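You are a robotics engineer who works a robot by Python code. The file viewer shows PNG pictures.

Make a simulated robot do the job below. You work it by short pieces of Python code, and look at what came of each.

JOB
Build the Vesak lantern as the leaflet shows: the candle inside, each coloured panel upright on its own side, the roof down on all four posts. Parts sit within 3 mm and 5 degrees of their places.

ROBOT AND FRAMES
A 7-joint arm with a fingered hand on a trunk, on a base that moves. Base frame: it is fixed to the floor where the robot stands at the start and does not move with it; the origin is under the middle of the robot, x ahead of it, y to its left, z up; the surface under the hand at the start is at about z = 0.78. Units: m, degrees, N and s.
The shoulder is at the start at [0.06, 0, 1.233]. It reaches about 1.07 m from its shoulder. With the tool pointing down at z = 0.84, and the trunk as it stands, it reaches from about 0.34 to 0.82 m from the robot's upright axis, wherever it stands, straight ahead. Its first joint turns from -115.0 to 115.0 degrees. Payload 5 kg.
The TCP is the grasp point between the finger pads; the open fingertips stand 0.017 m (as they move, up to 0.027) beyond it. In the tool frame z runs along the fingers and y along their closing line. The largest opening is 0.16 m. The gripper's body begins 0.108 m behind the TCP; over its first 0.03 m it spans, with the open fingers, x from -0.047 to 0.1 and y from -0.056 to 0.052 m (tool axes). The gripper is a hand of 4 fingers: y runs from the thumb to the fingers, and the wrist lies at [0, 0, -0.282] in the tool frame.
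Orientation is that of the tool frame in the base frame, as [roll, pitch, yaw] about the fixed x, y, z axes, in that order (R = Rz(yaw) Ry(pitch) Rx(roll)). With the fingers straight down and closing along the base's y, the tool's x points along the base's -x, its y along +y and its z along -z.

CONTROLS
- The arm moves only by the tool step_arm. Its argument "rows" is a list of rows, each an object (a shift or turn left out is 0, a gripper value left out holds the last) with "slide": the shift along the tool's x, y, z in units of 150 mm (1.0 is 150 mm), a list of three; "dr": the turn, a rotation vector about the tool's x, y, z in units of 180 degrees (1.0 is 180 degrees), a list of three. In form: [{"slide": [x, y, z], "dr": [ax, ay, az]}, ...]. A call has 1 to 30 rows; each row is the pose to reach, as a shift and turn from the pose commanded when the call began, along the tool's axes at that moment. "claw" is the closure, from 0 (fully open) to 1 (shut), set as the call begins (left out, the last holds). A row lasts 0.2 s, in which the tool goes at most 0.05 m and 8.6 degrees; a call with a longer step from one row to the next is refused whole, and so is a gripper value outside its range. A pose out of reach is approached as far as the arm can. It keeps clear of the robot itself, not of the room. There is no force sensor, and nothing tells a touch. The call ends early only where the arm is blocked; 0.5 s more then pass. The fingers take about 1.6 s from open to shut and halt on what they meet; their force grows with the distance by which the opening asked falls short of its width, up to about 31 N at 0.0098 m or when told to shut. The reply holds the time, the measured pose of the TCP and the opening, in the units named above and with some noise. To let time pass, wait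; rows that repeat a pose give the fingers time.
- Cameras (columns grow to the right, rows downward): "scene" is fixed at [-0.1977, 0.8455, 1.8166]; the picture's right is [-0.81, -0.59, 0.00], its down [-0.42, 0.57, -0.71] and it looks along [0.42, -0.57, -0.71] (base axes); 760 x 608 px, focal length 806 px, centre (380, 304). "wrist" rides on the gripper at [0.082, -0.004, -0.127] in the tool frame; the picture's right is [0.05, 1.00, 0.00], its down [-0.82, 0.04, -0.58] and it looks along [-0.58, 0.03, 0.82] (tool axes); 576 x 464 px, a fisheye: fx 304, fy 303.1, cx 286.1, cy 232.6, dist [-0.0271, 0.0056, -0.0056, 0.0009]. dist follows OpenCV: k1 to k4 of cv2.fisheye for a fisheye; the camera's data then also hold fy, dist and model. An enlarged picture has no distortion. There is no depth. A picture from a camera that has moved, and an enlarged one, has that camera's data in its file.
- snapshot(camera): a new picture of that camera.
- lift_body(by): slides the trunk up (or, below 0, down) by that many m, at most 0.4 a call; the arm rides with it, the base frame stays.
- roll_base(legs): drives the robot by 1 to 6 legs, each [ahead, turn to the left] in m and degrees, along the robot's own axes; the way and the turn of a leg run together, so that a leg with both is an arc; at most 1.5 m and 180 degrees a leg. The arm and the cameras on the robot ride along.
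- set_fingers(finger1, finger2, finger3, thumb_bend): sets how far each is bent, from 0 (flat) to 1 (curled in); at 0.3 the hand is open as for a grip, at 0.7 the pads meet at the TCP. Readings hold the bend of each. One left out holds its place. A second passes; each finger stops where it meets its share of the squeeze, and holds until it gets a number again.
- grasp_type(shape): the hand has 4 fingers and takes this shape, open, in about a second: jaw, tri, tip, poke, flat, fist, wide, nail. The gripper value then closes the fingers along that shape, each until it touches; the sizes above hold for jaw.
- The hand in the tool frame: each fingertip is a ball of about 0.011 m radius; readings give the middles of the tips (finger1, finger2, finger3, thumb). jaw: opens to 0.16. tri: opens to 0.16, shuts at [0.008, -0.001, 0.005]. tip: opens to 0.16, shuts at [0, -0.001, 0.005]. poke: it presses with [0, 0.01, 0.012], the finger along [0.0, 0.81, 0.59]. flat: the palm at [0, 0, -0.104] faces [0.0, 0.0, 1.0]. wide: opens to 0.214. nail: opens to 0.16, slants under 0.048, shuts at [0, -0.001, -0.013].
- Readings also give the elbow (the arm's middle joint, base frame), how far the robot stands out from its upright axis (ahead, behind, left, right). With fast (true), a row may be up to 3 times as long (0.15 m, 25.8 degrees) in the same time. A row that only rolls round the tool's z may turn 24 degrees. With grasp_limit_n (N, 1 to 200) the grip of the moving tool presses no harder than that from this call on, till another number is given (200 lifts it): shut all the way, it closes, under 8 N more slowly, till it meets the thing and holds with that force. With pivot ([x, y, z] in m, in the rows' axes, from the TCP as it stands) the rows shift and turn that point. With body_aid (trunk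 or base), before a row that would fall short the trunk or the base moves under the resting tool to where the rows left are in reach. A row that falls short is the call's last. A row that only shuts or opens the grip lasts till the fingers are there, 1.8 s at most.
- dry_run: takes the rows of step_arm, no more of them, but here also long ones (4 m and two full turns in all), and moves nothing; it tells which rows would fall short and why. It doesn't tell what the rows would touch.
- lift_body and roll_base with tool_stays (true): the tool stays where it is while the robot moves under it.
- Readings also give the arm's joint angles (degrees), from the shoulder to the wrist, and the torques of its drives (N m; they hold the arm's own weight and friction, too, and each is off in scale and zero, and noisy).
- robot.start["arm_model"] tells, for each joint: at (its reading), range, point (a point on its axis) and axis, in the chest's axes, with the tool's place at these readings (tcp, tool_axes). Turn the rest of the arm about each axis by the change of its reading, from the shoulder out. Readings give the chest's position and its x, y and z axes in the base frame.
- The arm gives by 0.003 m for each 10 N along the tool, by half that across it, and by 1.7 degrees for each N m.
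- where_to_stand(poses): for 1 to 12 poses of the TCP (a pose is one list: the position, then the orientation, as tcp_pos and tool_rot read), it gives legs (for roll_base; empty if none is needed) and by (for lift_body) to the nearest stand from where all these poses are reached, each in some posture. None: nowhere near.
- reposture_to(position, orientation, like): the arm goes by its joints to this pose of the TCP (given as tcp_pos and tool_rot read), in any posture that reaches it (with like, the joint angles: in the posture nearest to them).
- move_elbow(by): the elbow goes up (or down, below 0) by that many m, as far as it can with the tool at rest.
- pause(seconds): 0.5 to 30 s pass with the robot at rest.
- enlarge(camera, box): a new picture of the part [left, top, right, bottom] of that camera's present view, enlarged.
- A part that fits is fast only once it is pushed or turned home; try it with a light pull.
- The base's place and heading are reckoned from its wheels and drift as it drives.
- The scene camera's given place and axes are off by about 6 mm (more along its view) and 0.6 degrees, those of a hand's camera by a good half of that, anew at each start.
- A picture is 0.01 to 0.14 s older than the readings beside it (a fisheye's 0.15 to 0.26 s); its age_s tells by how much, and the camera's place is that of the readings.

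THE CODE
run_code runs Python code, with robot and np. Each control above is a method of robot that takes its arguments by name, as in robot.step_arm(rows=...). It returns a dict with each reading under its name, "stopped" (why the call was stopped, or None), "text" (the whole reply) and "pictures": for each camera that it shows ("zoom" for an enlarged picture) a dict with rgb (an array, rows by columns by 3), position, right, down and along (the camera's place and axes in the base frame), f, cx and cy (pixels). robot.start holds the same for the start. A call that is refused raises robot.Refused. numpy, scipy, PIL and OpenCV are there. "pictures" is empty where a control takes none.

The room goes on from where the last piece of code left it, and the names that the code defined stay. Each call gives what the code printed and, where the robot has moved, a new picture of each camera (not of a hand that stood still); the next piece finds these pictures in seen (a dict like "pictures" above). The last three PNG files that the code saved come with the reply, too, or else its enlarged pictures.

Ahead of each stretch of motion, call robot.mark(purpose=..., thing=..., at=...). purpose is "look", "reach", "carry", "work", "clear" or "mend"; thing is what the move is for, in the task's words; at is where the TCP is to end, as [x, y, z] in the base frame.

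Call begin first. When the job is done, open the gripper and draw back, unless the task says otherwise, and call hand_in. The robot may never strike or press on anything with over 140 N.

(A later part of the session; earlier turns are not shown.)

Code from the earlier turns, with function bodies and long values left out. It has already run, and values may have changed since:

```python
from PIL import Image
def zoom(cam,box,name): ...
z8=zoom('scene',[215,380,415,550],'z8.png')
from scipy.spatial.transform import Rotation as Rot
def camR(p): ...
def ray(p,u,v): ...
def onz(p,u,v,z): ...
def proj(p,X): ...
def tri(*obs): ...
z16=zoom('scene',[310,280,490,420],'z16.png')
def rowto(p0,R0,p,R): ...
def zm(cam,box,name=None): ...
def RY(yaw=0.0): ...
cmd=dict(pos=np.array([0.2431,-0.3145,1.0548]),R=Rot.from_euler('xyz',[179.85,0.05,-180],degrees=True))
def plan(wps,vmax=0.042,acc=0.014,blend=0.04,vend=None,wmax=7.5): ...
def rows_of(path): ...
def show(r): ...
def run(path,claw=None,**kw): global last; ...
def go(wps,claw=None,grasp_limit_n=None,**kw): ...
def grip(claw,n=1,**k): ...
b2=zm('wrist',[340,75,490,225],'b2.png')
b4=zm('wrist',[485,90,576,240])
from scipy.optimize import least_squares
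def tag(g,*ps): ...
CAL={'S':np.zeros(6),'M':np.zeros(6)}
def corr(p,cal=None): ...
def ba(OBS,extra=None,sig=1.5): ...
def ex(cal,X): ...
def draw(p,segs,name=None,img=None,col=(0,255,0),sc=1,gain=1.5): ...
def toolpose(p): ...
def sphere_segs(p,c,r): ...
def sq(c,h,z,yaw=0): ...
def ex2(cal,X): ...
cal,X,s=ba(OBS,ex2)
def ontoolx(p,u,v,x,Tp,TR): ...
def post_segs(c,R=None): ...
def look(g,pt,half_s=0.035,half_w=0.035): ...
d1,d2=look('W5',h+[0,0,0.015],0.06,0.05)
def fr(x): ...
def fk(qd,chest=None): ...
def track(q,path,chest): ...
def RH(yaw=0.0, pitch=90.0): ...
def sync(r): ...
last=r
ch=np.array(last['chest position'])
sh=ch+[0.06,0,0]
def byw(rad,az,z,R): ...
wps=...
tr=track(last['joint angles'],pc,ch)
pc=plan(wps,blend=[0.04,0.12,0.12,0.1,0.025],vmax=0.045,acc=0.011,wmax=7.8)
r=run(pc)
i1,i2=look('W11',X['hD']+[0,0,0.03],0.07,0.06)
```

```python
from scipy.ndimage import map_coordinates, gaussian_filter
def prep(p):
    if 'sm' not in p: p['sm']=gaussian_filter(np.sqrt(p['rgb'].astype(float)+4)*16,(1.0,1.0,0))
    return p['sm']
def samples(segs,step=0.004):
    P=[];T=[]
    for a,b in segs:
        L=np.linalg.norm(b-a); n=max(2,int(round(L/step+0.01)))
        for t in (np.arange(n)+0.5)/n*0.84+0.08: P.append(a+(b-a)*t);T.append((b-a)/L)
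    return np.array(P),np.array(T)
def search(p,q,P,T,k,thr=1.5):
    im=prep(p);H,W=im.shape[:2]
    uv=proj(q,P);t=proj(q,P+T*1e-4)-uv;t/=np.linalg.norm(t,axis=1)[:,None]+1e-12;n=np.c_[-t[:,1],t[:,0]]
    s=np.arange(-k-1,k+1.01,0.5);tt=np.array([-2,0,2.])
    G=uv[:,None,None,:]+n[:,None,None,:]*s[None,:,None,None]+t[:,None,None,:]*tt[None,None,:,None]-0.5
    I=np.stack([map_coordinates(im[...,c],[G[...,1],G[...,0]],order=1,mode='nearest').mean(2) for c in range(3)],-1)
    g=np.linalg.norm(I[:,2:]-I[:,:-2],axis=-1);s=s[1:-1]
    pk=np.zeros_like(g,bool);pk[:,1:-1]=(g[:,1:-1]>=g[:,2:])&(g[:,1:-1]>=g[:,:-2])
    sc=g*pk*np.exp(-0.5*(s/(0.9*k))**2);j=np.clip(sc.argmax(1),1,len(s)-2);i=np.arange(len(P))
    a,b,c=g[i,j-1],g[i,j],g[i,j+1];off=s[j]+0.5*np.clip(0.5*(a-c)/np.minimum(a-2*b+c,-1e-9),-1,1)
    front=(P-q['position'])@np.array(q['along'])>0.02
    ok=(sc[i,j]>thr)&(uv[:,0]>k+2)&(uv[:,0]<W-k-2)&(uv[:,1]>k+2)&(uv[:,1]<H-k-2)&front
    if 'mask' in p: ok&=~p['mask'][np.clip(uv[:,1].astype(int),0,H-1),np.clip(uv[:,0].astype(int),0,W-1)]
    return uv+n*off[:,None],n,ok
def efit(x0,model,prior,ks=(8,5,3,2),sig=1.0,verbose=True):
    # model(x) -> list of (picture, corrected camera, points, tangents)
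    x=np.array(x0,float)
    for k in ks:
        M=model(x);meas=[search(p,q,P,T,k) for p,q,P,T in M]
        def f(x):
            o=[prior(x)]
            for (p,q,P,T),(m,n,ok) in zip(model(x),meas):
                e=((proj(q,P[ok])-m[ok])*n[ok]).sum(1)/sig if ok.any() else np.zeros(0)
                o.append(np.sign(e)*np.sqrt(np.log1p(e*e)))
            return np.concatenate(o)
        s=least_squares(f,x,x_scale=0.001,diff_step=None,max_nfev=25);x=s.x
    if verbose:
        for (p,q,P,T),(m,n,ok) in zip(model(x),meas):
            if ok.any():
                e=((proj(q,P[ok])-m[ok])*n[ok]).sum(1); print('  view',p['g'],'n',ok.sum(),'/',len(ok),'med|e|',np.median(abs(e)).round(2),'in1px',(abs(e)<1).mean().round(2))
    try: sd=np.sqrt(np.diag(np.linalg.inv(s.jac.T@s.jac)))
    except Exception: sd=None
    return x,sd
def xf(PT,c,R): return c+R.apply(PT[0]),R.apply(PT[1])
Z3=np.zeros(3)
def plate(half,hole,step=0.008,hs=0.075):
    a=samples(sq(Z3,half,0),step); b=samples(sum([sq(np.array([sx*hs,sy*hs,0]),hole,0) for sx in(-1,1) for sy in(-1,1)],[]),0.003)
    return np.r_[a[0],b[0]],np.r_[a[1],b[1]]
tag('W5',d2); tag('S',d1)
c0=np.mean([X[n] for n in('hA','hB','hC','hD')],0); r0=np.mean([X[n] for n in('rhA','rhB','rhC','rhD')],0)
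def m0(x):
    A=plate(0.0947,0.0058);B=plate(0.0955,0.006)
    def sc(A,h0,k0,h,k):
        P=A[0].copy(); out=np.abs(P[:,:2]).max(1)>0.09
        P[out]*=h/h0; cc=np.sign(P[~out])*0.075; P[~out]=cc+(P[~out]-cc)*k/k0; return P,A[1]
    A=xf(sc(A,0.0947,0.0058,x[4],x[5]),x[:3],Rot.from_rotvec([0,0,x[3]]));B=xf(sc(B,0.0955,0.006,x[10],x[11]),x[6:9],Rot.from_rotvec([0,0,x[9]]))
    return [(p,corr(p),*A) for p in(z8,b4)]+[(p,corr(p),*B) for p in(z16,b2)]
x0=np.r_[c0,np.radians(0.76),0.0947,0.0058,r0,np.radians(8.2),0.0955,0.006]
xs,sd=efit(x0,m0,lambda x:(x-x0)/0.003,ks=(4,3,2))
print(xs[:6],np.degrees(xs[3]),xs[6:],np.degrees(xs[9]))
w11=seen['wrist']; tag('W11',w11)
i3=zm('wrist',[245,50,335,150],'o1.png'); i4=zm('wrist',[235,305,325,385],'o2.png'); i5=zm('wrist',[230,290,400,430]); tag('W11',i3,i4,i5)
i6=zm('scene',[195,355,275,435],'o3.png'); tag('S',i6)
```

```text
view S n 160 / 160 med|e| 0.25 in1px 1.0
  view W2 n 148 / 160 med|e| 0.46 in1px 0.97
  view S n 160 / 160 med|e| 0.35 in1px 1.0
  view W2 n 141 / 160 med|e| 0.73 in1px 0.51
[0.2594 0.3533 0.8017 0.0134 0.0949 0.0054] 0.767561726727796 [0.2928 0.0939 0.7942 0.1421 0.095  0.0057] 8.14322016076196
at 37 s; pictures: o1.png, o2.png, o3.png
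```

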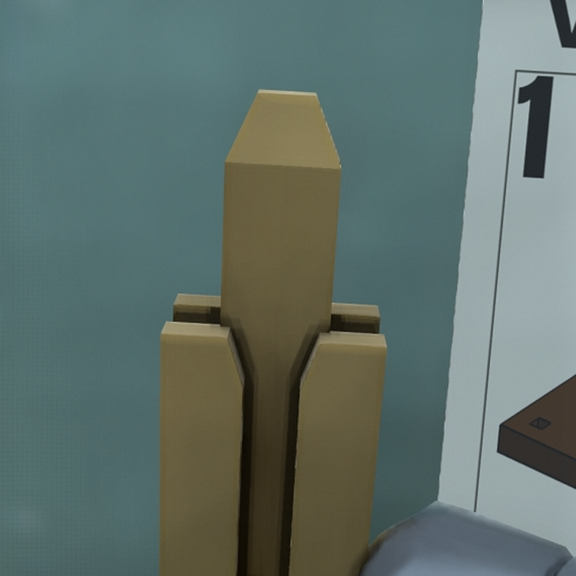

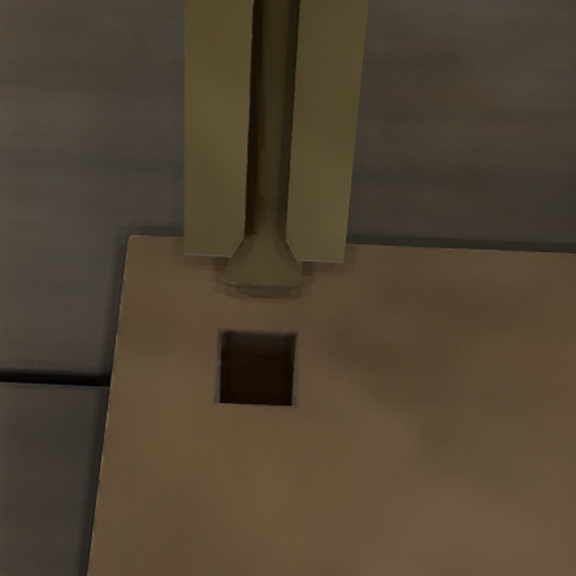

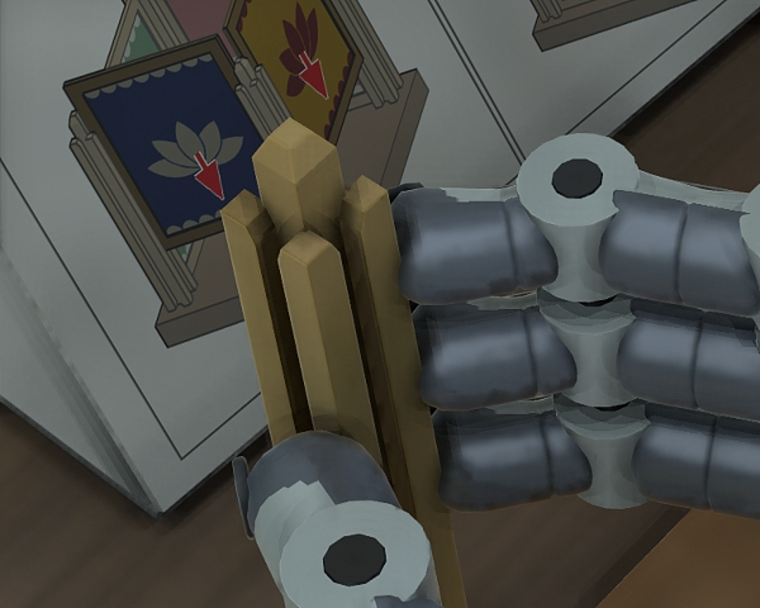

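```python
BASE=dict(c=xs[:3].copy(),yaw=xs[3]); ROOF=dict(c=xs[6:9].copy(),yaw=xs[9])
RB=lambda:Rot.from_rotvec([0,0,BASE['yaw']])
def bpt(x,y,z=0): return BASE['c']+RB().apply([x,y,z])
V=lambda *a:np.array(a,float)
def post_edges_back(): # seen from -x and above
    S=[]
    for s in(-1,1):
        S+=[(V(-.01,s*.01,0.002),V(-.01,s*.01,0.168)),(V(-.01,s*.0045,0),V(-.01,s*.01,0)),(V(-.01,s*.0045,.17),V(-.01,s*.01,.17)),
            (V(-.005,s*.005,.173),V(-.005,s*.005,.183)),(V(.01,s*.006,.17),V(.01,s*.01,.17))]
    S+=[(V(-.005,-.005,.183),V(-.005,.005,.183)),(V(-.0025,-.0025,.188),V(-.0025,.0025,.188))]
    a=samples(S[0:1]+S[5:6],0.004);b=samples(S[1:5]+S[6:],0.0012); return np.r_[a[0],b[0]],np.r_[a[1],b[1]]
def post_edges_scene(z0=0.002,z1=0.168):
    a=samples([(V(.01,.01,z0),V(.01,.01,z1)),(V(-.01,-.01,z0),V(-.01,-.01,z1)),(V(-.01,.01,z0),V(-.01,.01,z1))],0.004)
    b=samples([(V(.0025,.0025,.188),V(.0025,-.0025,.188)),(V(-.0025,-.0025,.188),V(.0025,-.0025,.188)),(V(.0025,.0025,.188),V(.005,.005,.183)),(V(-.0025,-.0025,.188),V(-.005,-.005,.183)),
               (V(.005,.005,.183),V(-.005,.005,.183)),(V(-.005,-.005,.183),V(-.005,.005,.183)),(V(.005,.005,.183),V(.005,.005,.175)),(V(-.005,-.005,.183),V(-.005,-.005,.175))],0.0015)
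    return np.r_[a[0],b[0]],np.r_[a[1],b[1]]
PEB=post_edges_back(); PLB=plate(0.095,0.0054,0.005)
def withcal(g,v):
    c=dict(CAL);c[g]=v;return c
SGC=np.r_[0.004,0.004,0.002,[np.radians(0.15)]*2,np.radians(0.3)]
pts=[(i3,V(-.0025,.0025,.188),259,94),(i3,V(-.0025,-.0025,.188),317,97),(i3,V(-.005,.005,.183),225,162),(i3,V(-.005,-.005,.183),341,167),(i3,V(-.01,.01,.17),161,336),(i3,V(-.01,-.01,.17),386,348),
     (i3,V(.01,.01,.17),176,295),(i3,V(.01,-.01,.17),378,306),(i4,V(-.01,.01,0),184,254),(i4,V(-.01,-.01,0),345,263),(i6,V(0,0,.188),292,133),(i6,V(-.01,.01,.17),305,266),(i6,V(.01,.01,.17),222,210),(i6,V(-.01,-.01,.17),388,190)]
spts=[(i4,bpt(.0804,.0804),219,330),(i4,bpt(.0804,.0696),297,333),(i4,bpt(.0696,.0804),216,403),(i4,bpt(.0696,.0696),294,406),(i4,bpt(.095,.095),128,236)]
def f(x):
    c=withcal('W11',x[:6]);R=Rot.from_rotvec(x[9:12])
    return np.concatenate([x[:6]/SGC]+[(proj(corr(p,c),x[6:9]+R.apply(P))[0]-[u,v])/2 for p,P,u,v in pts]+[(proj(corr(p,c),P)[0]-[u,v])/2 for p,P,u,v in spts])
s=least_squares(f,np.r_[np.zeros(6),0.334,0.429,0.835,0,0,0],x_scale=0.001); x=s.x
def rep(x,hole):
    R=Rot.from_rotvec(x[9:12]); tip=x[6:9]+R.apply([0,0,-0.018])
    print('cam corr mm',(x[:3]*1e3).round(2),'deg',np.degrees(x[3:6]).round(2),'| post',x[6:9],'rot',np.degrees(x[9:12]).round(2),'| tip-hole mm',((tip-hole)*1e3).round(2))
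hD=bpt(.075,.075); rep(x,hD); print(s.fun.round(1))
PES=post_edges_scene(0.135)
def m1(x):
    c=withcal('W11',x[:6]);R=Rot.from_rotvec(x[9:12]);A=xf(PEB,x[6:9],R);B=xf(PLB,BASE['c'],RB())
    return [(p,corr(p,c),*A) for p in(i3,i4)]+[(p,corr(p,c),*B) for p in(i4,i5)]+[(i6,corr(i6),*xf(PES,x[6:9],R))]
x,sd=efit(x,m1,lambda x:x[:6]/SGC,ks=(4,3,2)); rep(x,hD); print(sd*1e3); x11=x
```

```text
cam corr mm [1.46 2.39 2.25] deg [ 0.09 -0.04 -0.05] | post [0.3371 0.4291 0.837 ] rot [-0.38 -0.06 -0.13] | tip-hole mm [ 3.7  -0.32 17.3 ]
[ 0.4  0.6  1.1  0.6 -0.2 -0.2 -0.7 -0.4 -0.3 -0.1 -0.1  0.2  0.2  1.2
 -0.2 -0.5  0.6  0.1  1.1 -0.6 -0.2 -0.2  0.2  0.3 -0.3 -0.2 -0.8  0.1
  0.9 -0.2 -0.6  0.2  0.3  0.2  0.5  0.1 -0.5  0.1 -0.3  0.1  0.1  0.1
 -0.2 -0.4]
  view W11 n 47 / 138 med|e| 0.13 in1px 1.0
  view W11 n 29 / 138 med|e| 0.07 in1px 1.0
  view W11 n 27 / 216 med|e| 0.31 in1px 0.85
  view W11 n 54 / 216 med|e| 0.16 in1px 0.87
  view S n 62 / 62 med|e| 0.25 in1px 0.95
cam corr mm [1.81 1.66 1.37] deg [ 0.2  -0.06  0.09] | post [0.3375 0.4291 0.8362] rot [-0.26  0.04  0.01] | tip-hole mm [ 4.01 -0.22 16.5 ]
[0.3134 0.3767 0.4085 1.176  0.8754 1.5237 0.2522 0.0617 0.3903 1.1912
 0.4492 3.7869]
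at 37 s; pictures: none, as the robot has not moved
```

```python
def moved(c,R,ct,Rt,frac=1.0):
    # tool command that takes a held part from pose (c,R) to (ct,Rt)
    dR=Rot.from_rotvec((Rt*R.inv()).as_rotvec()*frac)
    return ct+dR.apply(cmd['pos']-c),dR*cmd['R']
GN=[11]
def newg(): GN[0]+=1; return 'W%d'%GN[0]
def zat(cam,g,pts,pad=12,cal=None,name=None,minhalf=32):
    p=robot.snapshot(camera=cam)['pictures'][cam]; p['g']='S' if cam=='scene' else g
    uv=proj(corr(p,cal),np.array(pts)); W,H=(760,608) if cam=='scene' else (576,464)
    lo,hi=uv.min(0)-pad,uv.max(0)+pad; c=(lo+hi)/2; h=np.maximum((hi-lo)/2,minhalf)
    z=zm(cam,[max(c[0]-h[0],0),max(c[1]-h[1],0),min(c[0]+h[0],W),min(c[1]+h[1],H)],name); z['g']=p['g']; return z
def fitpost(c,R,hole,cam0,z0=0.135,ks=(14,8,4,2),out=True):
    g=newg();cal=withcal(g,cam0)
    A=zat('wrist',g,[c+R.apply([0,0,.188]),c+R.apply([0,0,.15])],18,cal)
    B=zat('wrist',g,[c+R.apply([0,0,0.03]),hole,hole+[-0.02,0,0]],20,cal)
    C=zat('wrist',g,[hole+[0.02,0.03,0],hole+[-0.06,-0.09,0],hole+[-0.06,0.06,0]],10,cal)
    S=zat('scene',g,[c+R.apply([0,0,.188]),c+R.apply([0,0,z0])],20)
    PES=post_edges_scene(z0)
    def m(x):
        cc=withcal(g,x[:6]);Rr=Rot.from_rotvec(x[9:12]);Pp=xf(PEB,x[6:9],Rr);Pb=xf(PLB,BASE['c'],RB())
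        return [(p,corr(p,cc),*Pp) for p in(A,B)]+[(p,corr(p,cc),*Pb) for p in(B,C)]+[(S,corr(S),*xf(PES,x[6:9],Rr))]
    x0=np.r_[cam0,c,R.as_rotvec()]
    # the held post keeps its place in the wrist picture: shift it with the camera first
    x,sd=efit(x0,m,lambda x:np.r_[(x[:6]-cam0*[1,1,1,0,0,0])/SGC*[2,2,1,1,1,1],(x[9:12]-x0[9:12])/0.03],ks=ks); CAL[g]=x[:6]; rep(x,hole)
    if out:
        Rr=Rot.from_rotvec(x[9:12]);sg=post_segs(x[6:9],Rr); sb=sq(hole,0.0054,hole[2],np.degrees(BASE['yaw']))+sq(BASE['c'],0.095,hole[2],np.degrees(BASE['yaw']))
        ims=[draw(A,sg),draw(B,sb,img=draw(B,sg),col=(255,0,0)),draw(S,sg)[:576]]
        Image.fromarray(np.hstack(ims)).save('o1.png')
    return x
c,R=x11[6:9],Rot.from_rotvec(x11[9:12])
ct=hD+[0,0,0.018+0.003]
p,Rt=moved(c,R,ct,RB())
r=go([(p,Rt)],acc=0.006)
x12=fitpost(ct,RB(),hD,x11[:6])
```

```text
t 38.0 tcp [0.3192, 0.4252, 0.9362] [-175.0, -89.9, -3.8] w 0.0161 stop None | cmd [0.3174 0.4274 0.9365] q [-6.9, 73.0, 58.0, 92.5, 51.4, -106.8, 65.2]
  view W12 n 49 / 138 med|e| 0.15 in1px 1.0
  view W12 n 36 / 138 med|e| 0.11 in1px 1.0
  view W12 n 31 / 216 med|e| 0.19 in1px 0.87
  view W12 n 46 / 216 med|e| 0.15 in1px 0.93
  view S n 61 / 62 med|e| 0.28 in1px 0.87
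cam corr mm [ 0.53  1.12 -0.25] deg [0.26 0.07 0.36] | post [0.3322 0.429  0.822 ] rot [-0.2   0.25  0.46] | tip-hole mm [-1.31 -0.3   2.33]
at 38 s; pictures: scene, wrist, o1.png
```

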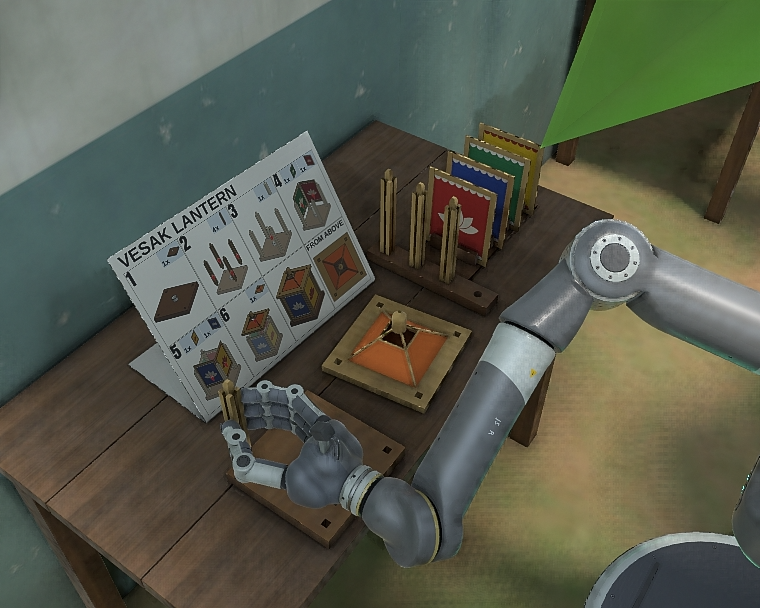

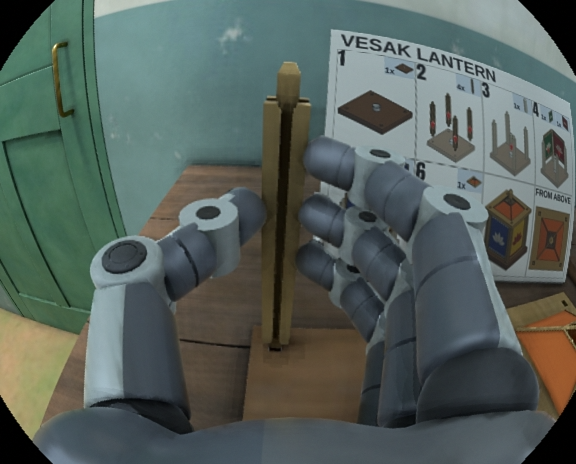

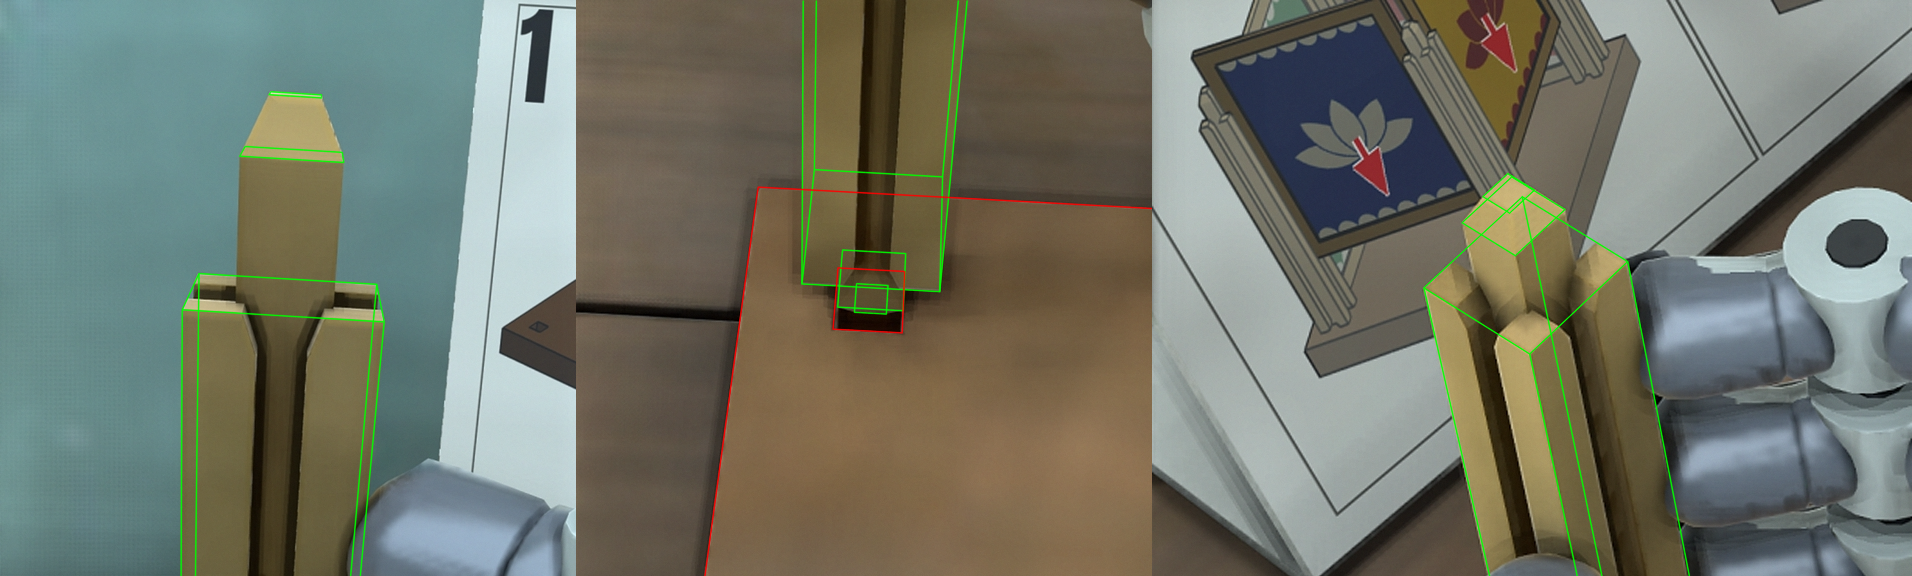

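```python
def insert(x,hole,push=0.0012,k=0.9):
    R=Rot.from_rotvec(x[9:12]); tip=x[6:9]+R.apply([0,0,-0.018]); e=(hole-tip); d=x[8]-hole[2]+push
    p=cmd['pos']+[k*e[0],k*e[1],0]; n=int(np.ceil(d/0.0045))
    gap=max(-e[2],0)
    zs=[min(gap*0.5,0.006)]+list(np.linspace(min(gap*0.5,0.006),d,n+1)[1:])
    return run([(p-[0,0,z],cmd['R']) for z in zs])
t0=last['joint torques']
r=insert(x12,hD); print(t0,r['joint torques'],r['fingertips'])
x13=fitpost(hD,RB(),hD,x12[:6])
```

```text
t 39.6 tcp [0.3215, 0.4281, 0.9163] [-94.1, -89.9, -84.6] w 0.0161 stop None | cmd [0.3186 0.4277 0.915 ] q [-7.3, 75.2, 57.6, 91.4, 49.8, -107.3, 65.8]
[0.12, -23.96, 14.34, -7.4, -1.42, -1.17, 0.0] [0.88, -21.89, 13.16, -6.42, -0.66, -0.55, 0.02] [[0.0299, 0.0173, 0.0064], [-0.0001, 0.0177, 0.0054], [-0.0299, 0.018, 0.0059], [0.0003, -0.0217, 0.0038]]
  view W13 n 48 / 138 med|e| 0.17 in1px 1.0
  view W13 n 37 / 138 med|e| 0.11 in1px 1.0
  view W13 n 17 / 216 med|e| 0.16 in1px 1.0
  view W13 n 35 / 216 med|e| 0.21 in1px 0.91
  view S n 53 / 62 med|e| 0.42 in1px 0.72
cam corr mm [0.22 0.75 0.21] deg [0.36 0.02 0.18] | post [0.3333 0.4293 0.8026] rot [-0.35  0.39  0.29] | tip-hole mm [ -0.31  -0.12 -17.05]
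at 40 s; pictures: scene, wrist, o1.png
```

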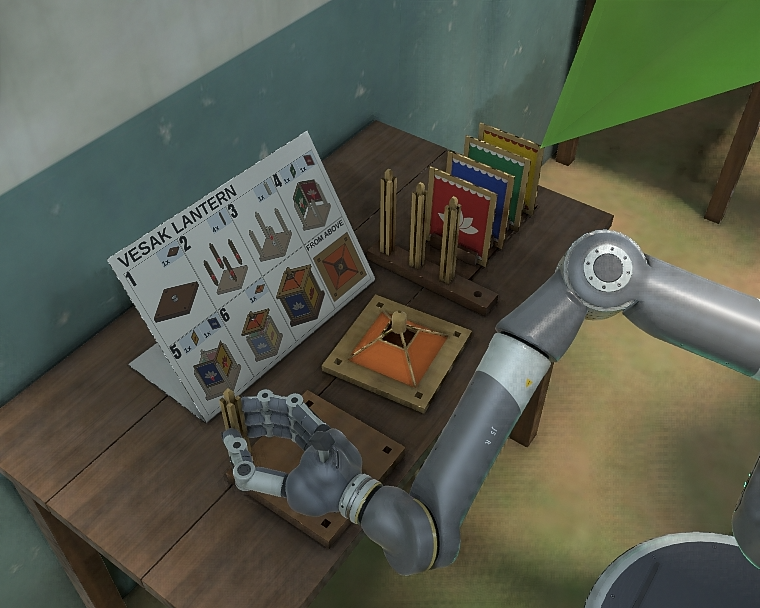

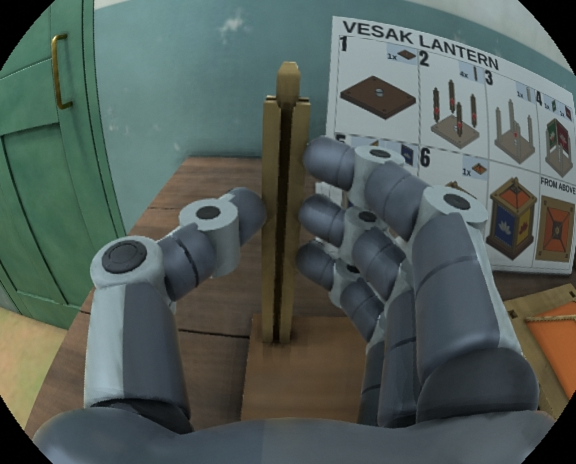

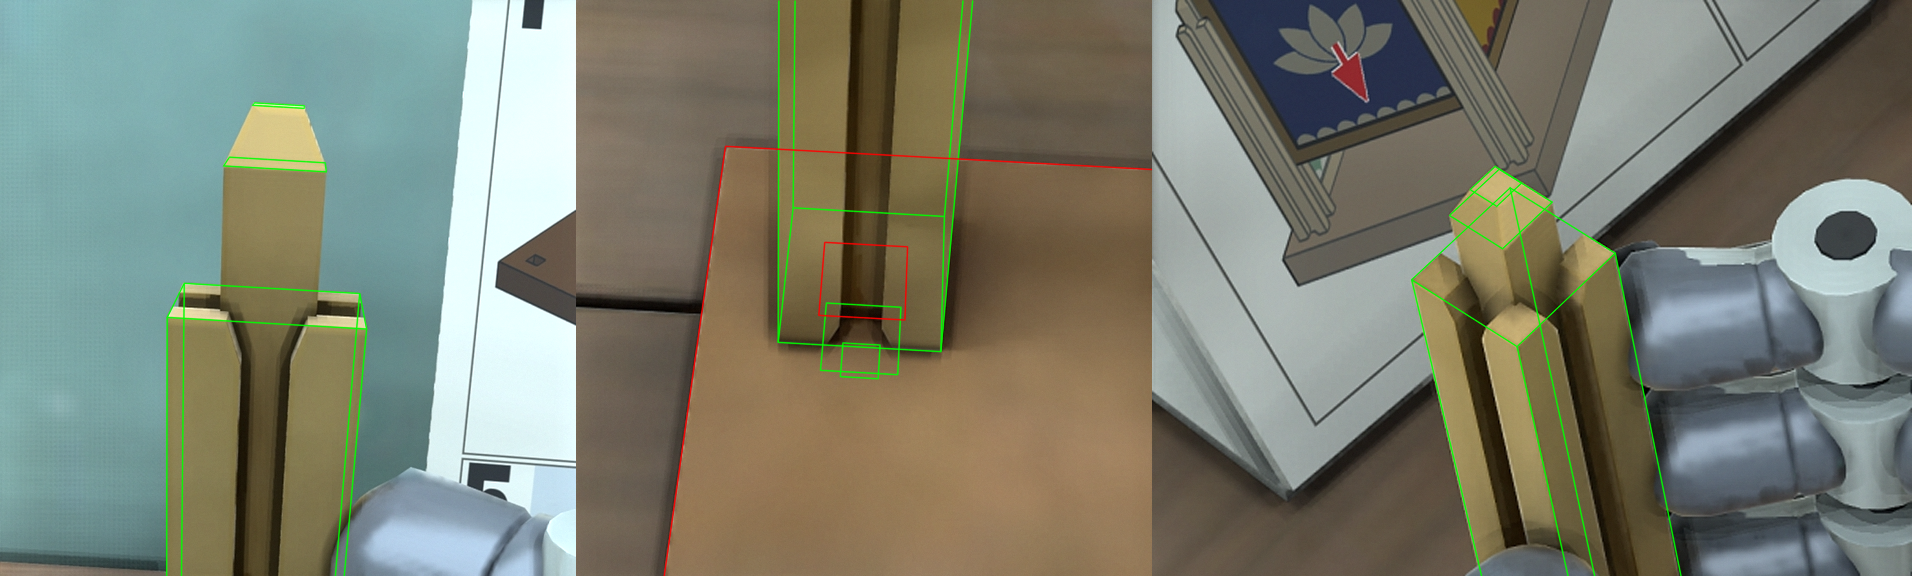

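```python
cmd['pos']=cmd['pos']+[0.0023,-0.0005,0.0003]
robot.mark(purpose='clear',thing='first post',at=[0.25,0.427,0.925])
r=grip(0.72)
p0=cmd['pos'].copy(); P3=X['p3']
pre=V(P3[0]-0.05,P3[1]-0.002,0.925)
pc=plan([(p0+[-0.075,0,0.008],),([0.225,0.1,0.965],RH(0.6)),([0.228,pre[1],0.93],),(pre,)],blend=[0.04,0.12,0.03])
tr=track(last['joint angles'],pc+[(V(0.44,-0.088,0.925),RH(0.6))],ch)
for (q_,e,J),(p,R) in list(zip(tr,pc))[::3]+[(tr[-1],pc[-1])]: print(p,q_.round(0),round(e,4),'elbow',J[3].round(2))
d=robot.dry_run(rows=rows_of(pc))['text']; print(d)
robot.mark(purpose='reach',thing='second post',at=[P3[0]-0.005,pre[1],0.925])
if d.startswith('every'): r=run(pc); print(r['elbow'])
```

```text
t 40.9 tcp [0.3212, 0.4265, 0.9164] [-127.0, -89.5, -51.7] w 0.0422 stop None | cmd [0.3209 0.4272 0.9153] q [-7.1, 75.2, 57.7, 91.4, 49.9, -107.1, 66.0]
[0.3138 0.4272 0.916 ] [  -7.   75.   58.   93.   50. -108.   67.] 0.0001 elbow [-0.    0.08  1.11]
[0.2434 0.388  0.9283] [  -1.   74.   62.  109.   58. -125.   75.] 0.0 elbow [0.   0.04 1.13]
[0.2357 0.267  0.9437] [  15.   67.   62.  125.   55. -123.   79.] 0.0 elbow [-0.02 -0.06  1.17]
[0.2287 0.1456 0.9562] [  32.   58.   59.  137.   44. -114.   81.] 0.0 elbow [-0.07 -0.15  1.22]
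[0.2263 0.0237 0.9506] [  47.   50.   51.  142.   24. -100.   85.] 0.0 elbow [-0.14 -0.21  1.26]
[ 0.2366 -0.0867  0.9293] [ 55.  48.  41. 137.   3. -90.  91.] 0.0 elbow [-0.18 -0.24  1.27]
[ 0.2632 -0.0894  0.925 ] [ 38.  58.  36. 102.   0. -66.  87.] 0.0 elbow [-0.09 -0.19  1.22]
every row is in reach
fingertips at the last pose, as now bent (base frame): [[0.269, -0.123, 0.954], [0.269, -0.123, 0.924], [0.269, -0.121, 0.894], [0.267, -0.055, 0.924]]
t 45.2 tcp [0.2618, -0.09, 0.9252] [-176.6, -89.8, -2.7] w 0.0429 stop None | cmd [ 0.2632 -0.0894  0.925 ] q [53.2, 49.8, 40.2, 133.0, 2.4, -87.0, 90.2]
[-0.1666, -0.2376, 1.2616]
at 45 s; pictures: scene, wrist
```

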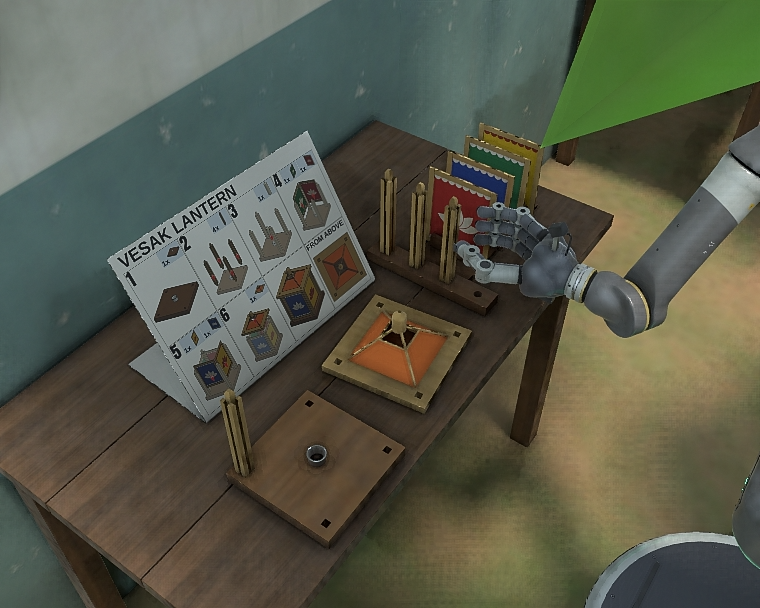

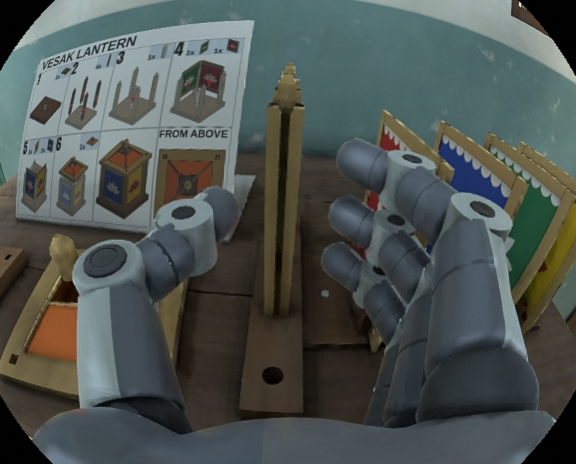

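```python
def standing(hole,name=None,R0=None,z0=0.002):
    S=zat('scene',None,[hole,hole+[0,0,0.19]],10)
    PES=post_edges_scene(z0)
    x0=np.r_[hole,(RB() if R0 is None else R0).as_rotvec()]
    x,sd=efit(x0,lambda x:[(S,corr(S),*xf(PES,x[:3],Rot.from_rotvec(x[3:])))],lambda x:np.r_[(x[:2]-hole[:2])/0.0003,(x[2]-hole[2])/0.003,x[3:]/0.03],ks=(14,8,4,2))
    R=Rot.from_rotvec(x[3:]); top=x[:3]+R.apply([0,0,0.17])
    print('foot-hole mm',((x[:3]-hole)*1e3).round(1),'rot',np.degrees(x[3:]).round(2),'top off mm',((top-hole)[:2]*1e3).round(1))
    if name: draw(S,post_segs(x[:3],R),name)
    return x
xD=standing(hD,'o2.png')
def tool_of(r): return np.array(r['tcp_pos']),Rot.from_euler('xyz',r['tool_rot'],degrees=True)
def rackpost(P):
    g=newg(); c=V(P[0],P[1],0.804)
    A=zat('wrist',g,[c+[0,0,.188],c+[0,0,.13]],18); B=zat('wrist',g,[c,c+[0,0,.06]],18)
    x0=np.r_[c,0,0,0.008]
    def m(x):
        Pp=xf(PEB,x[:3],Rot.from_rotvec(x[3:])); return [(p,corr(p),*Pp) for p in (A,B)]
    x,sd=efit(x0,m,lambda x:(x-x0)/[.004,.004,.002,.01,.005,.03],ks=(30,16,8,4,2))
    R=Rot.from_rotvec(x[3:]); Tp,TR=tool_of(last); mid=x[:3]+R.apply([0,0,0.121])
    print('post',x[:3],'rot',np.degrees(x[3:]).round(2),'at grip height',mid,'in tool',TR.inv().apply(mid-Tp))
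    sg=post_segs(x[:3],R); Image.fromarray(np.hstack([draw(A,sg),draw(B,sg)])).save('o1.png')
    return mid-Tp,x
dv,x=rackpost(P3)
```

```text
view S n 163 / 164 med|e| 0.15 in1px 0.98
foot-hole mm [0.  0.1 3.3] rot [-0.57 -0.49  1.08] top off mm [-1.5  1.8]
  view W14 n 42 / 138 med|e| 0.17 in1px 0.93
  view W14 n 54 / 138 med|e| 0.4 in1px 0.94
post [ 0.3069 -0.09    0.8031] rot [-0.51  0.63 -0.28] at grip height [ 0.3082 -0.089   0.9241] in tool [-0.0009 -0.0005  0.0465]
at 45 s; pictures: o2.png, o1.png
```

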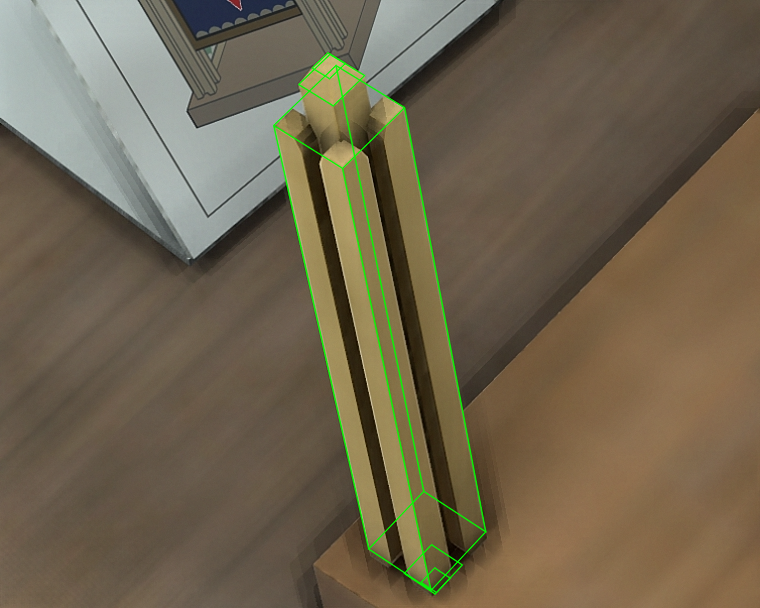

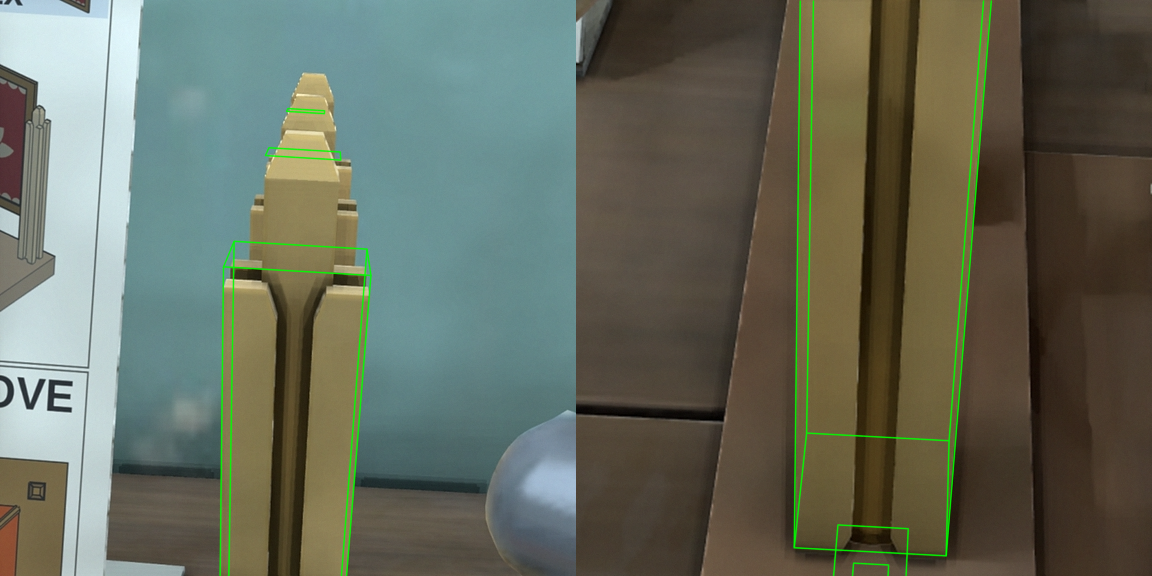

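```python
FOOT=samples([(V(-.01,.01,0),V(-.0045,.01,0)),(V(-.01,.01,0),V(-.01,.0045,0)),(V(.01,.01,0),V(.0045,.01,0)),(V(-.01,-.01,0),V(-.01,-.0045,0))],0.001)
def standing(hole,name=None,R0=None,z0=0.002,foot=True):
    S=zat('scene',None,[hole,hole+[0,0,0.19]],10)
    PES=post_edges_scene(z0)
    if foot: PES=(np.r_[PES[0],FOOT[0]],np.r_[PES[1],FOOT[1]])
    x0=np.r_[hole,(RB() if R0 is None else R0).as_rotvec()]
    x,sd=efit(x0,lambda x:[(S,corr(S),*xf(PES,x[:3],Rot.from_rotvec(x[3:])))],lambda x:np.r_[(x[:2]-hole[:2])/0.0002,(x[2]-hole[2])/(0.002 if foot else 0.0001),x[3:]/0.03],ks=(10,6,3,2))
    R=Rot.from_rotvec(x[3:]); top=x[:3]+R.apply([0,0,0.17])
    print('foot-hole mm',((x[:3]-hole)*1e3).round(1),'rot',np.degrees(x[3:]).round(2),'top off mm',((top-hole)[:2]*1e3).round(1))
    if name: draw(S,post_segs(x[:3],R),name)
    return x
xD=standing(hD)
k1=zat('scene',None,[hD],20); draw(k1,post_segs(hD,RB()),'o2.png')
def rackpost(P,off=V(0,0,0)):
    g=newg(); c=V(P[0],P[1],0.804)+off
    A=zat('wrist',g,[c+[0,0,.188],c+[0,0,.13]],18); B=zat('wrist',g,[c,c+[0,0,.06]],18)
    x0=np.r_[c,0,0,0.008]
    def m(x):
        Pp=xf(PEB,x[:3],Rot.from_rotvec(x[3:])); return [(p,corr(p),*Pp) for p in (A,B)]
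    x,sd=efit(x0,m,lambda x:(x-x0)/[.004,.004,.002,.01,.005,.03],ks=(10,6,3,2))
    R=Rot.from_rotvec(x[3:]); Tp,TR=tool_of(last); mid=x[:3]+R.apply([0,0,0.121])
    print('post',x[:3],'rot',np.degrees(x[3:]).round(2),'at grip height',mid,'in tool',TR.inv().apply(mid-Tp))
    sg=post_segs(x[:3],R); Image.fromarray(np.hstack([draw(A,sg),draw(B,sg)])).save('o1.png')
    return mid-Tp,x
dv,x=rackpost(P3,V(-0.003,-0.0018,-0.003))
```

```text
view S n 187 / 188 med|e| 0.25 in1px 0.98
foot-hole mm [0.  0.2 0.4] rot [-0.12  0.07  1.14] top off mm [0.2 0.5]
  view W15 n 58 / 138 med|e| 0.23 in1px 1.0
  view W15 n 52 / 138 med|e| 0.35 in1px 0.98
post [ 0.3088 -0.0901  0.8006] rot [-0.54 -0.11  0.19] at grip height [ 0.3086 -0.0889  0.9216] in tool [-0.0034 -0.0005  0.0468]
at 45 s; pictures: o2.png, o1.png
```

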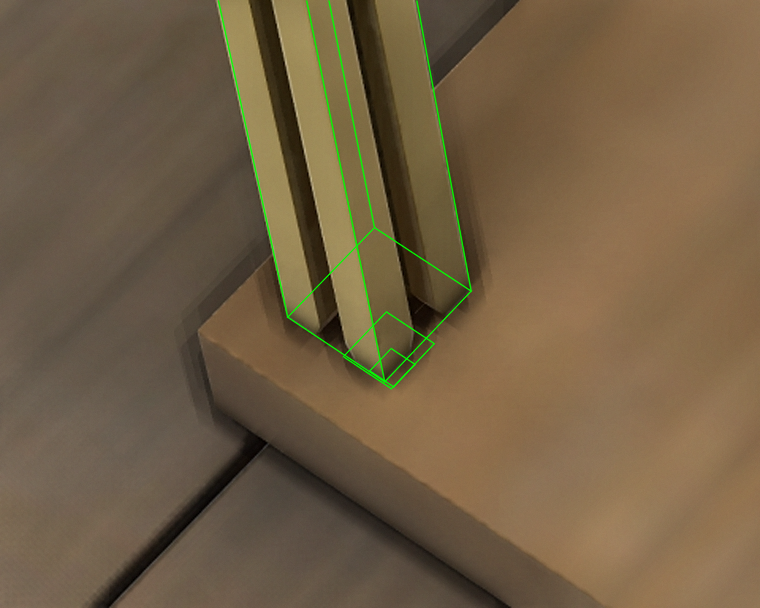

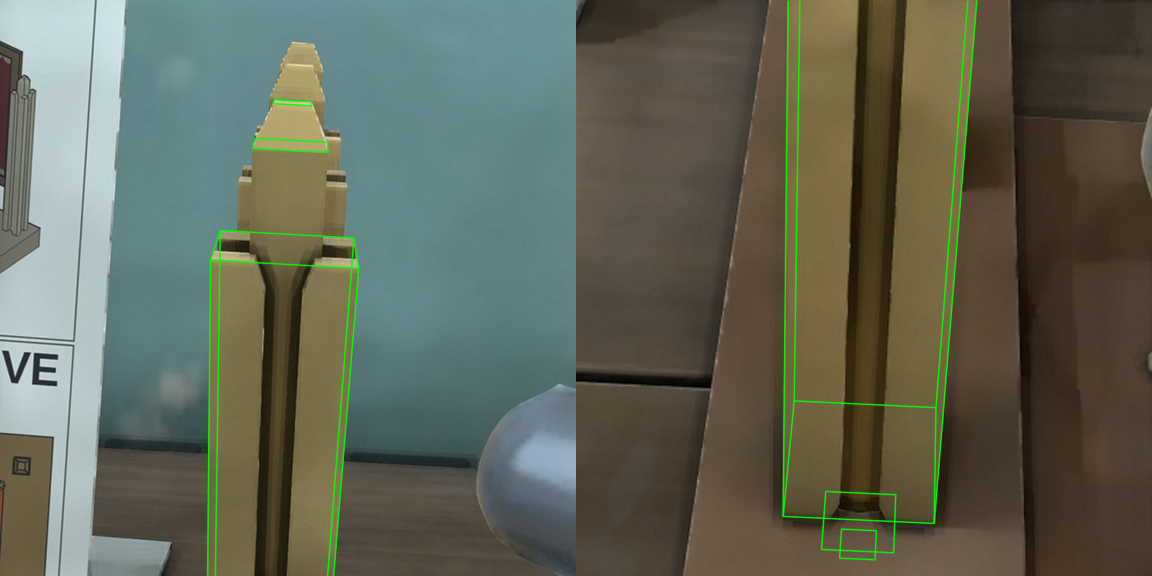

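```python
g=cmd['pos']+[0.042,-0.0005,0]
r=go([(g,)],acc=0.01)
r=grip(1.0,n=1,grasp_limit_n=9); print(r['fingertips'])
robot.mark(purpose='carry',thing='second post',at=[0.329,0.278,0.922])
r=go([(g+[0,0,0.03],)],acc=0.008); print(r['fingertips'])
```

```text
t 46.6 tcp [0.3041, -0.0898, 0.9229] [179.9, -90.0, 0.9] w 0.0429 stop None | cmd [ 0.3052 -0.0899  0.925 ] q [49.9, 51.4, 39.9, 126.3, 2.2, -82.1, 89.1]
t 48.2 tcp [0.3037, -0.0899, 0.9231] [170.3, -89.9, 10.5] w 0.0139 stop None | cmd [ 0.3052 -0.0899  0.925 ] q [49.9, 51.4, 39.9, 126.3, 2.3, -82.1, 89.1]
[[0.0306, 0.0185, 0.0062], [0.0002, 0.0181, 0.0063], [-0.0294, 0.0177, 0.0072], [0.0001, -0.0208, 0.0034]]
t 49.3 tcp [0.3029, -0.0913, 0.954] [175.2, -89.9, 5.6] w 0.014 stop None | cmd [ 0.3052 -0.0899  0.955 ] q [50.3, 46.3, 40.9, 127.6, 3.3, -79.3, 90.4]
[[0.0306, 0.0185, 0.0062], [0.0002, 0.0181, 0.0063], [-0.0302, 0.0174, 0.0065], [0.0001, -0.0208, 0.0034]]
at 49 s; pictures: scene, wrist
```

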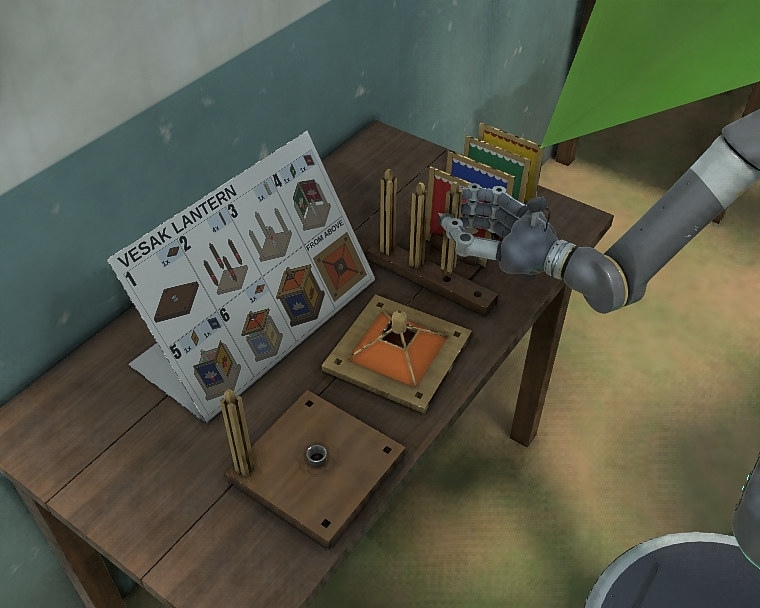

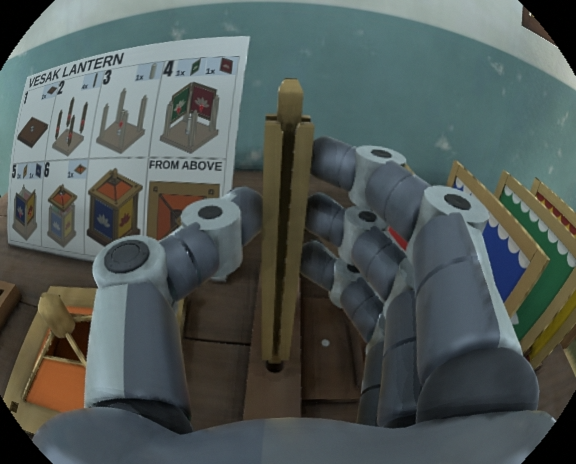

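```python
def heldpost(ct=V(-0.1225,-0.0012,0.005)):
    g=newg(); Tp,TR=tool_of(last); c=Tp+TR.apply(ct); R0=TR*RH(0).inv()
    A=zat('wrist',g,[c+[0,0,.188],c+[0,0,.15]],18); B=zat('wrist',g,[c,c+[0,0,.05]],18)
    x0=np.r_[c,R0.as_rotvec()]
    def m(x):
        Pp=xf(PEB,x[:3],Rot.from_rotvec(x[3:])); return [(p,corr(p),*Pp) for p in (A,B)]
    x,sd=efit(x0,m,lambda x:(x-x0)/[.003,.003,.003,.02,.01,.03],ks=(16,10,6,3,2))
    R=Rot.from_rotvec(x[3:]); sg=post_segs(x[:3],R); Image.fromarray(np.hstack([draw(A,sg),draw(B,sg)])).save('o2.png')
    ct=TR.inv().apply(x[:3]-Tp); Rt=TR.inv()*R
    print('held: foot in tool',ct,'rot dev',np.degrees((R*R0.inv()).as_rotvec()).round(2))
    return ct,Rt
ct,Rt=heldpost()
```

```text
view W16 n 50 / 138 med|e| 0.21 in1px 0.9
  view W16 n 48 / 138 med|e| 0.1 in1px 1.0
held: foot in tool [-0.1212 -0.0007  0.0028] rot dev [-0.18  0.4   2.46]
at 49 s; pictures: o2.png
```

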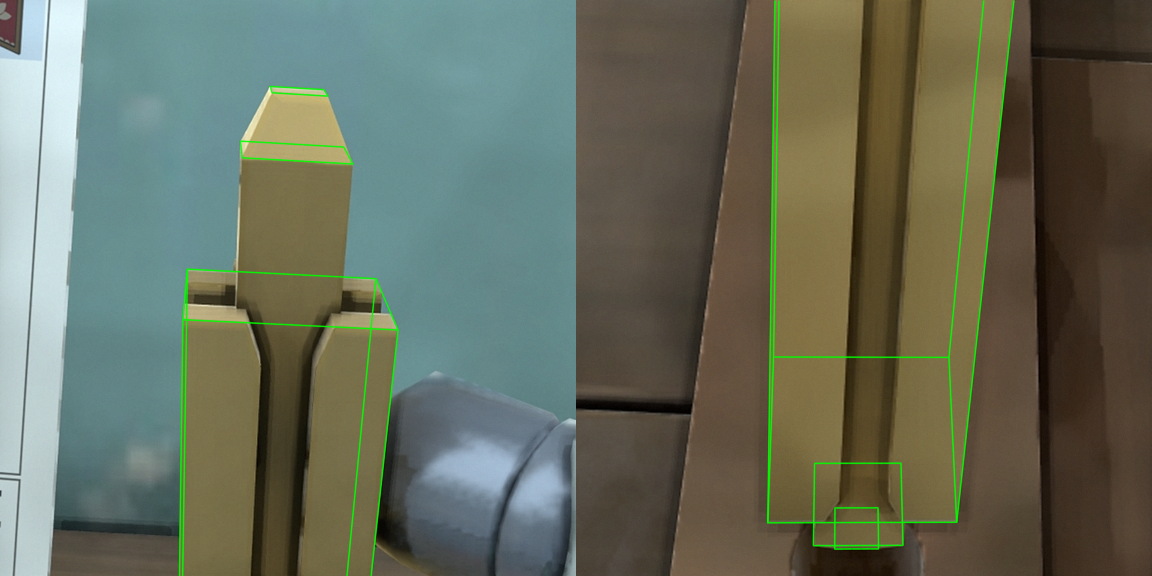

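```python
hA,hB,hC=bpt(.075,-.075),bpt(-.075,-.075),bpt(-.075,.075)
def hover(hole,ct,Rt,gap=0.007,off=V(-0.0005,-0.001,0)):
    TR=RB()*Rt.inv(); c=hole+[0,0,0.018+gap]; return c-TR.apply(ct)+off,TR,c
p,TR,c=hover(hA,ct,Rt); p0=cmd['pos']
pc=plan([([p0[0],p0[1]+0.01,1.06],),([p[0],p[1]-0.01,1.05],TR),(p,)],blend=[0.08,0.08],vend=(0.012,0.01))
print(min((q[2]-0.139) for q,_ in pc if abs(q[1]-0.094)<0.04), len(pc))
r=run(pc)
x=fitpost(c,RB(),hA,V(0.0005,0.001,0,0.004,0,0.003),z0=0.16,ks=(24,14,8,4,2))
```

```text
0.9158383758996012 16
t 53.0 tcp [0.3292, 0.2762, 0.9464] [-72.2, -89.7, -109.4] w 0.014 stop None | cmd [0.3313 0.2773 0.9478] q [3.1, 57.8, 46.4, 109.0, 53.4, -102.5, 79.0]
  view W17 n 32 / 138 med|e| 0.51 in1px 0.75
  view W17 n 40 / 138 med|e| 0.4 in1px 0.95
  view W17 n 30 / 216 med|e| 0.24 in1px 1.0
  view W17 n 46 / 216 med|e| 0.14 in1px 0.91
  view S n 44 / 44 med|e| 0.14 in1px 1.0
cam corr mm [1.46 2.25 1.32] deg [ 0.07 -0.14  0.17] | post [0.3338 0.2803 0.8286] rot [0.37 0.21 1.41] | tip-hole mm [-1.72  1.12  8.96]
at 53 s; pictures: scene, wrist, o1.png
```

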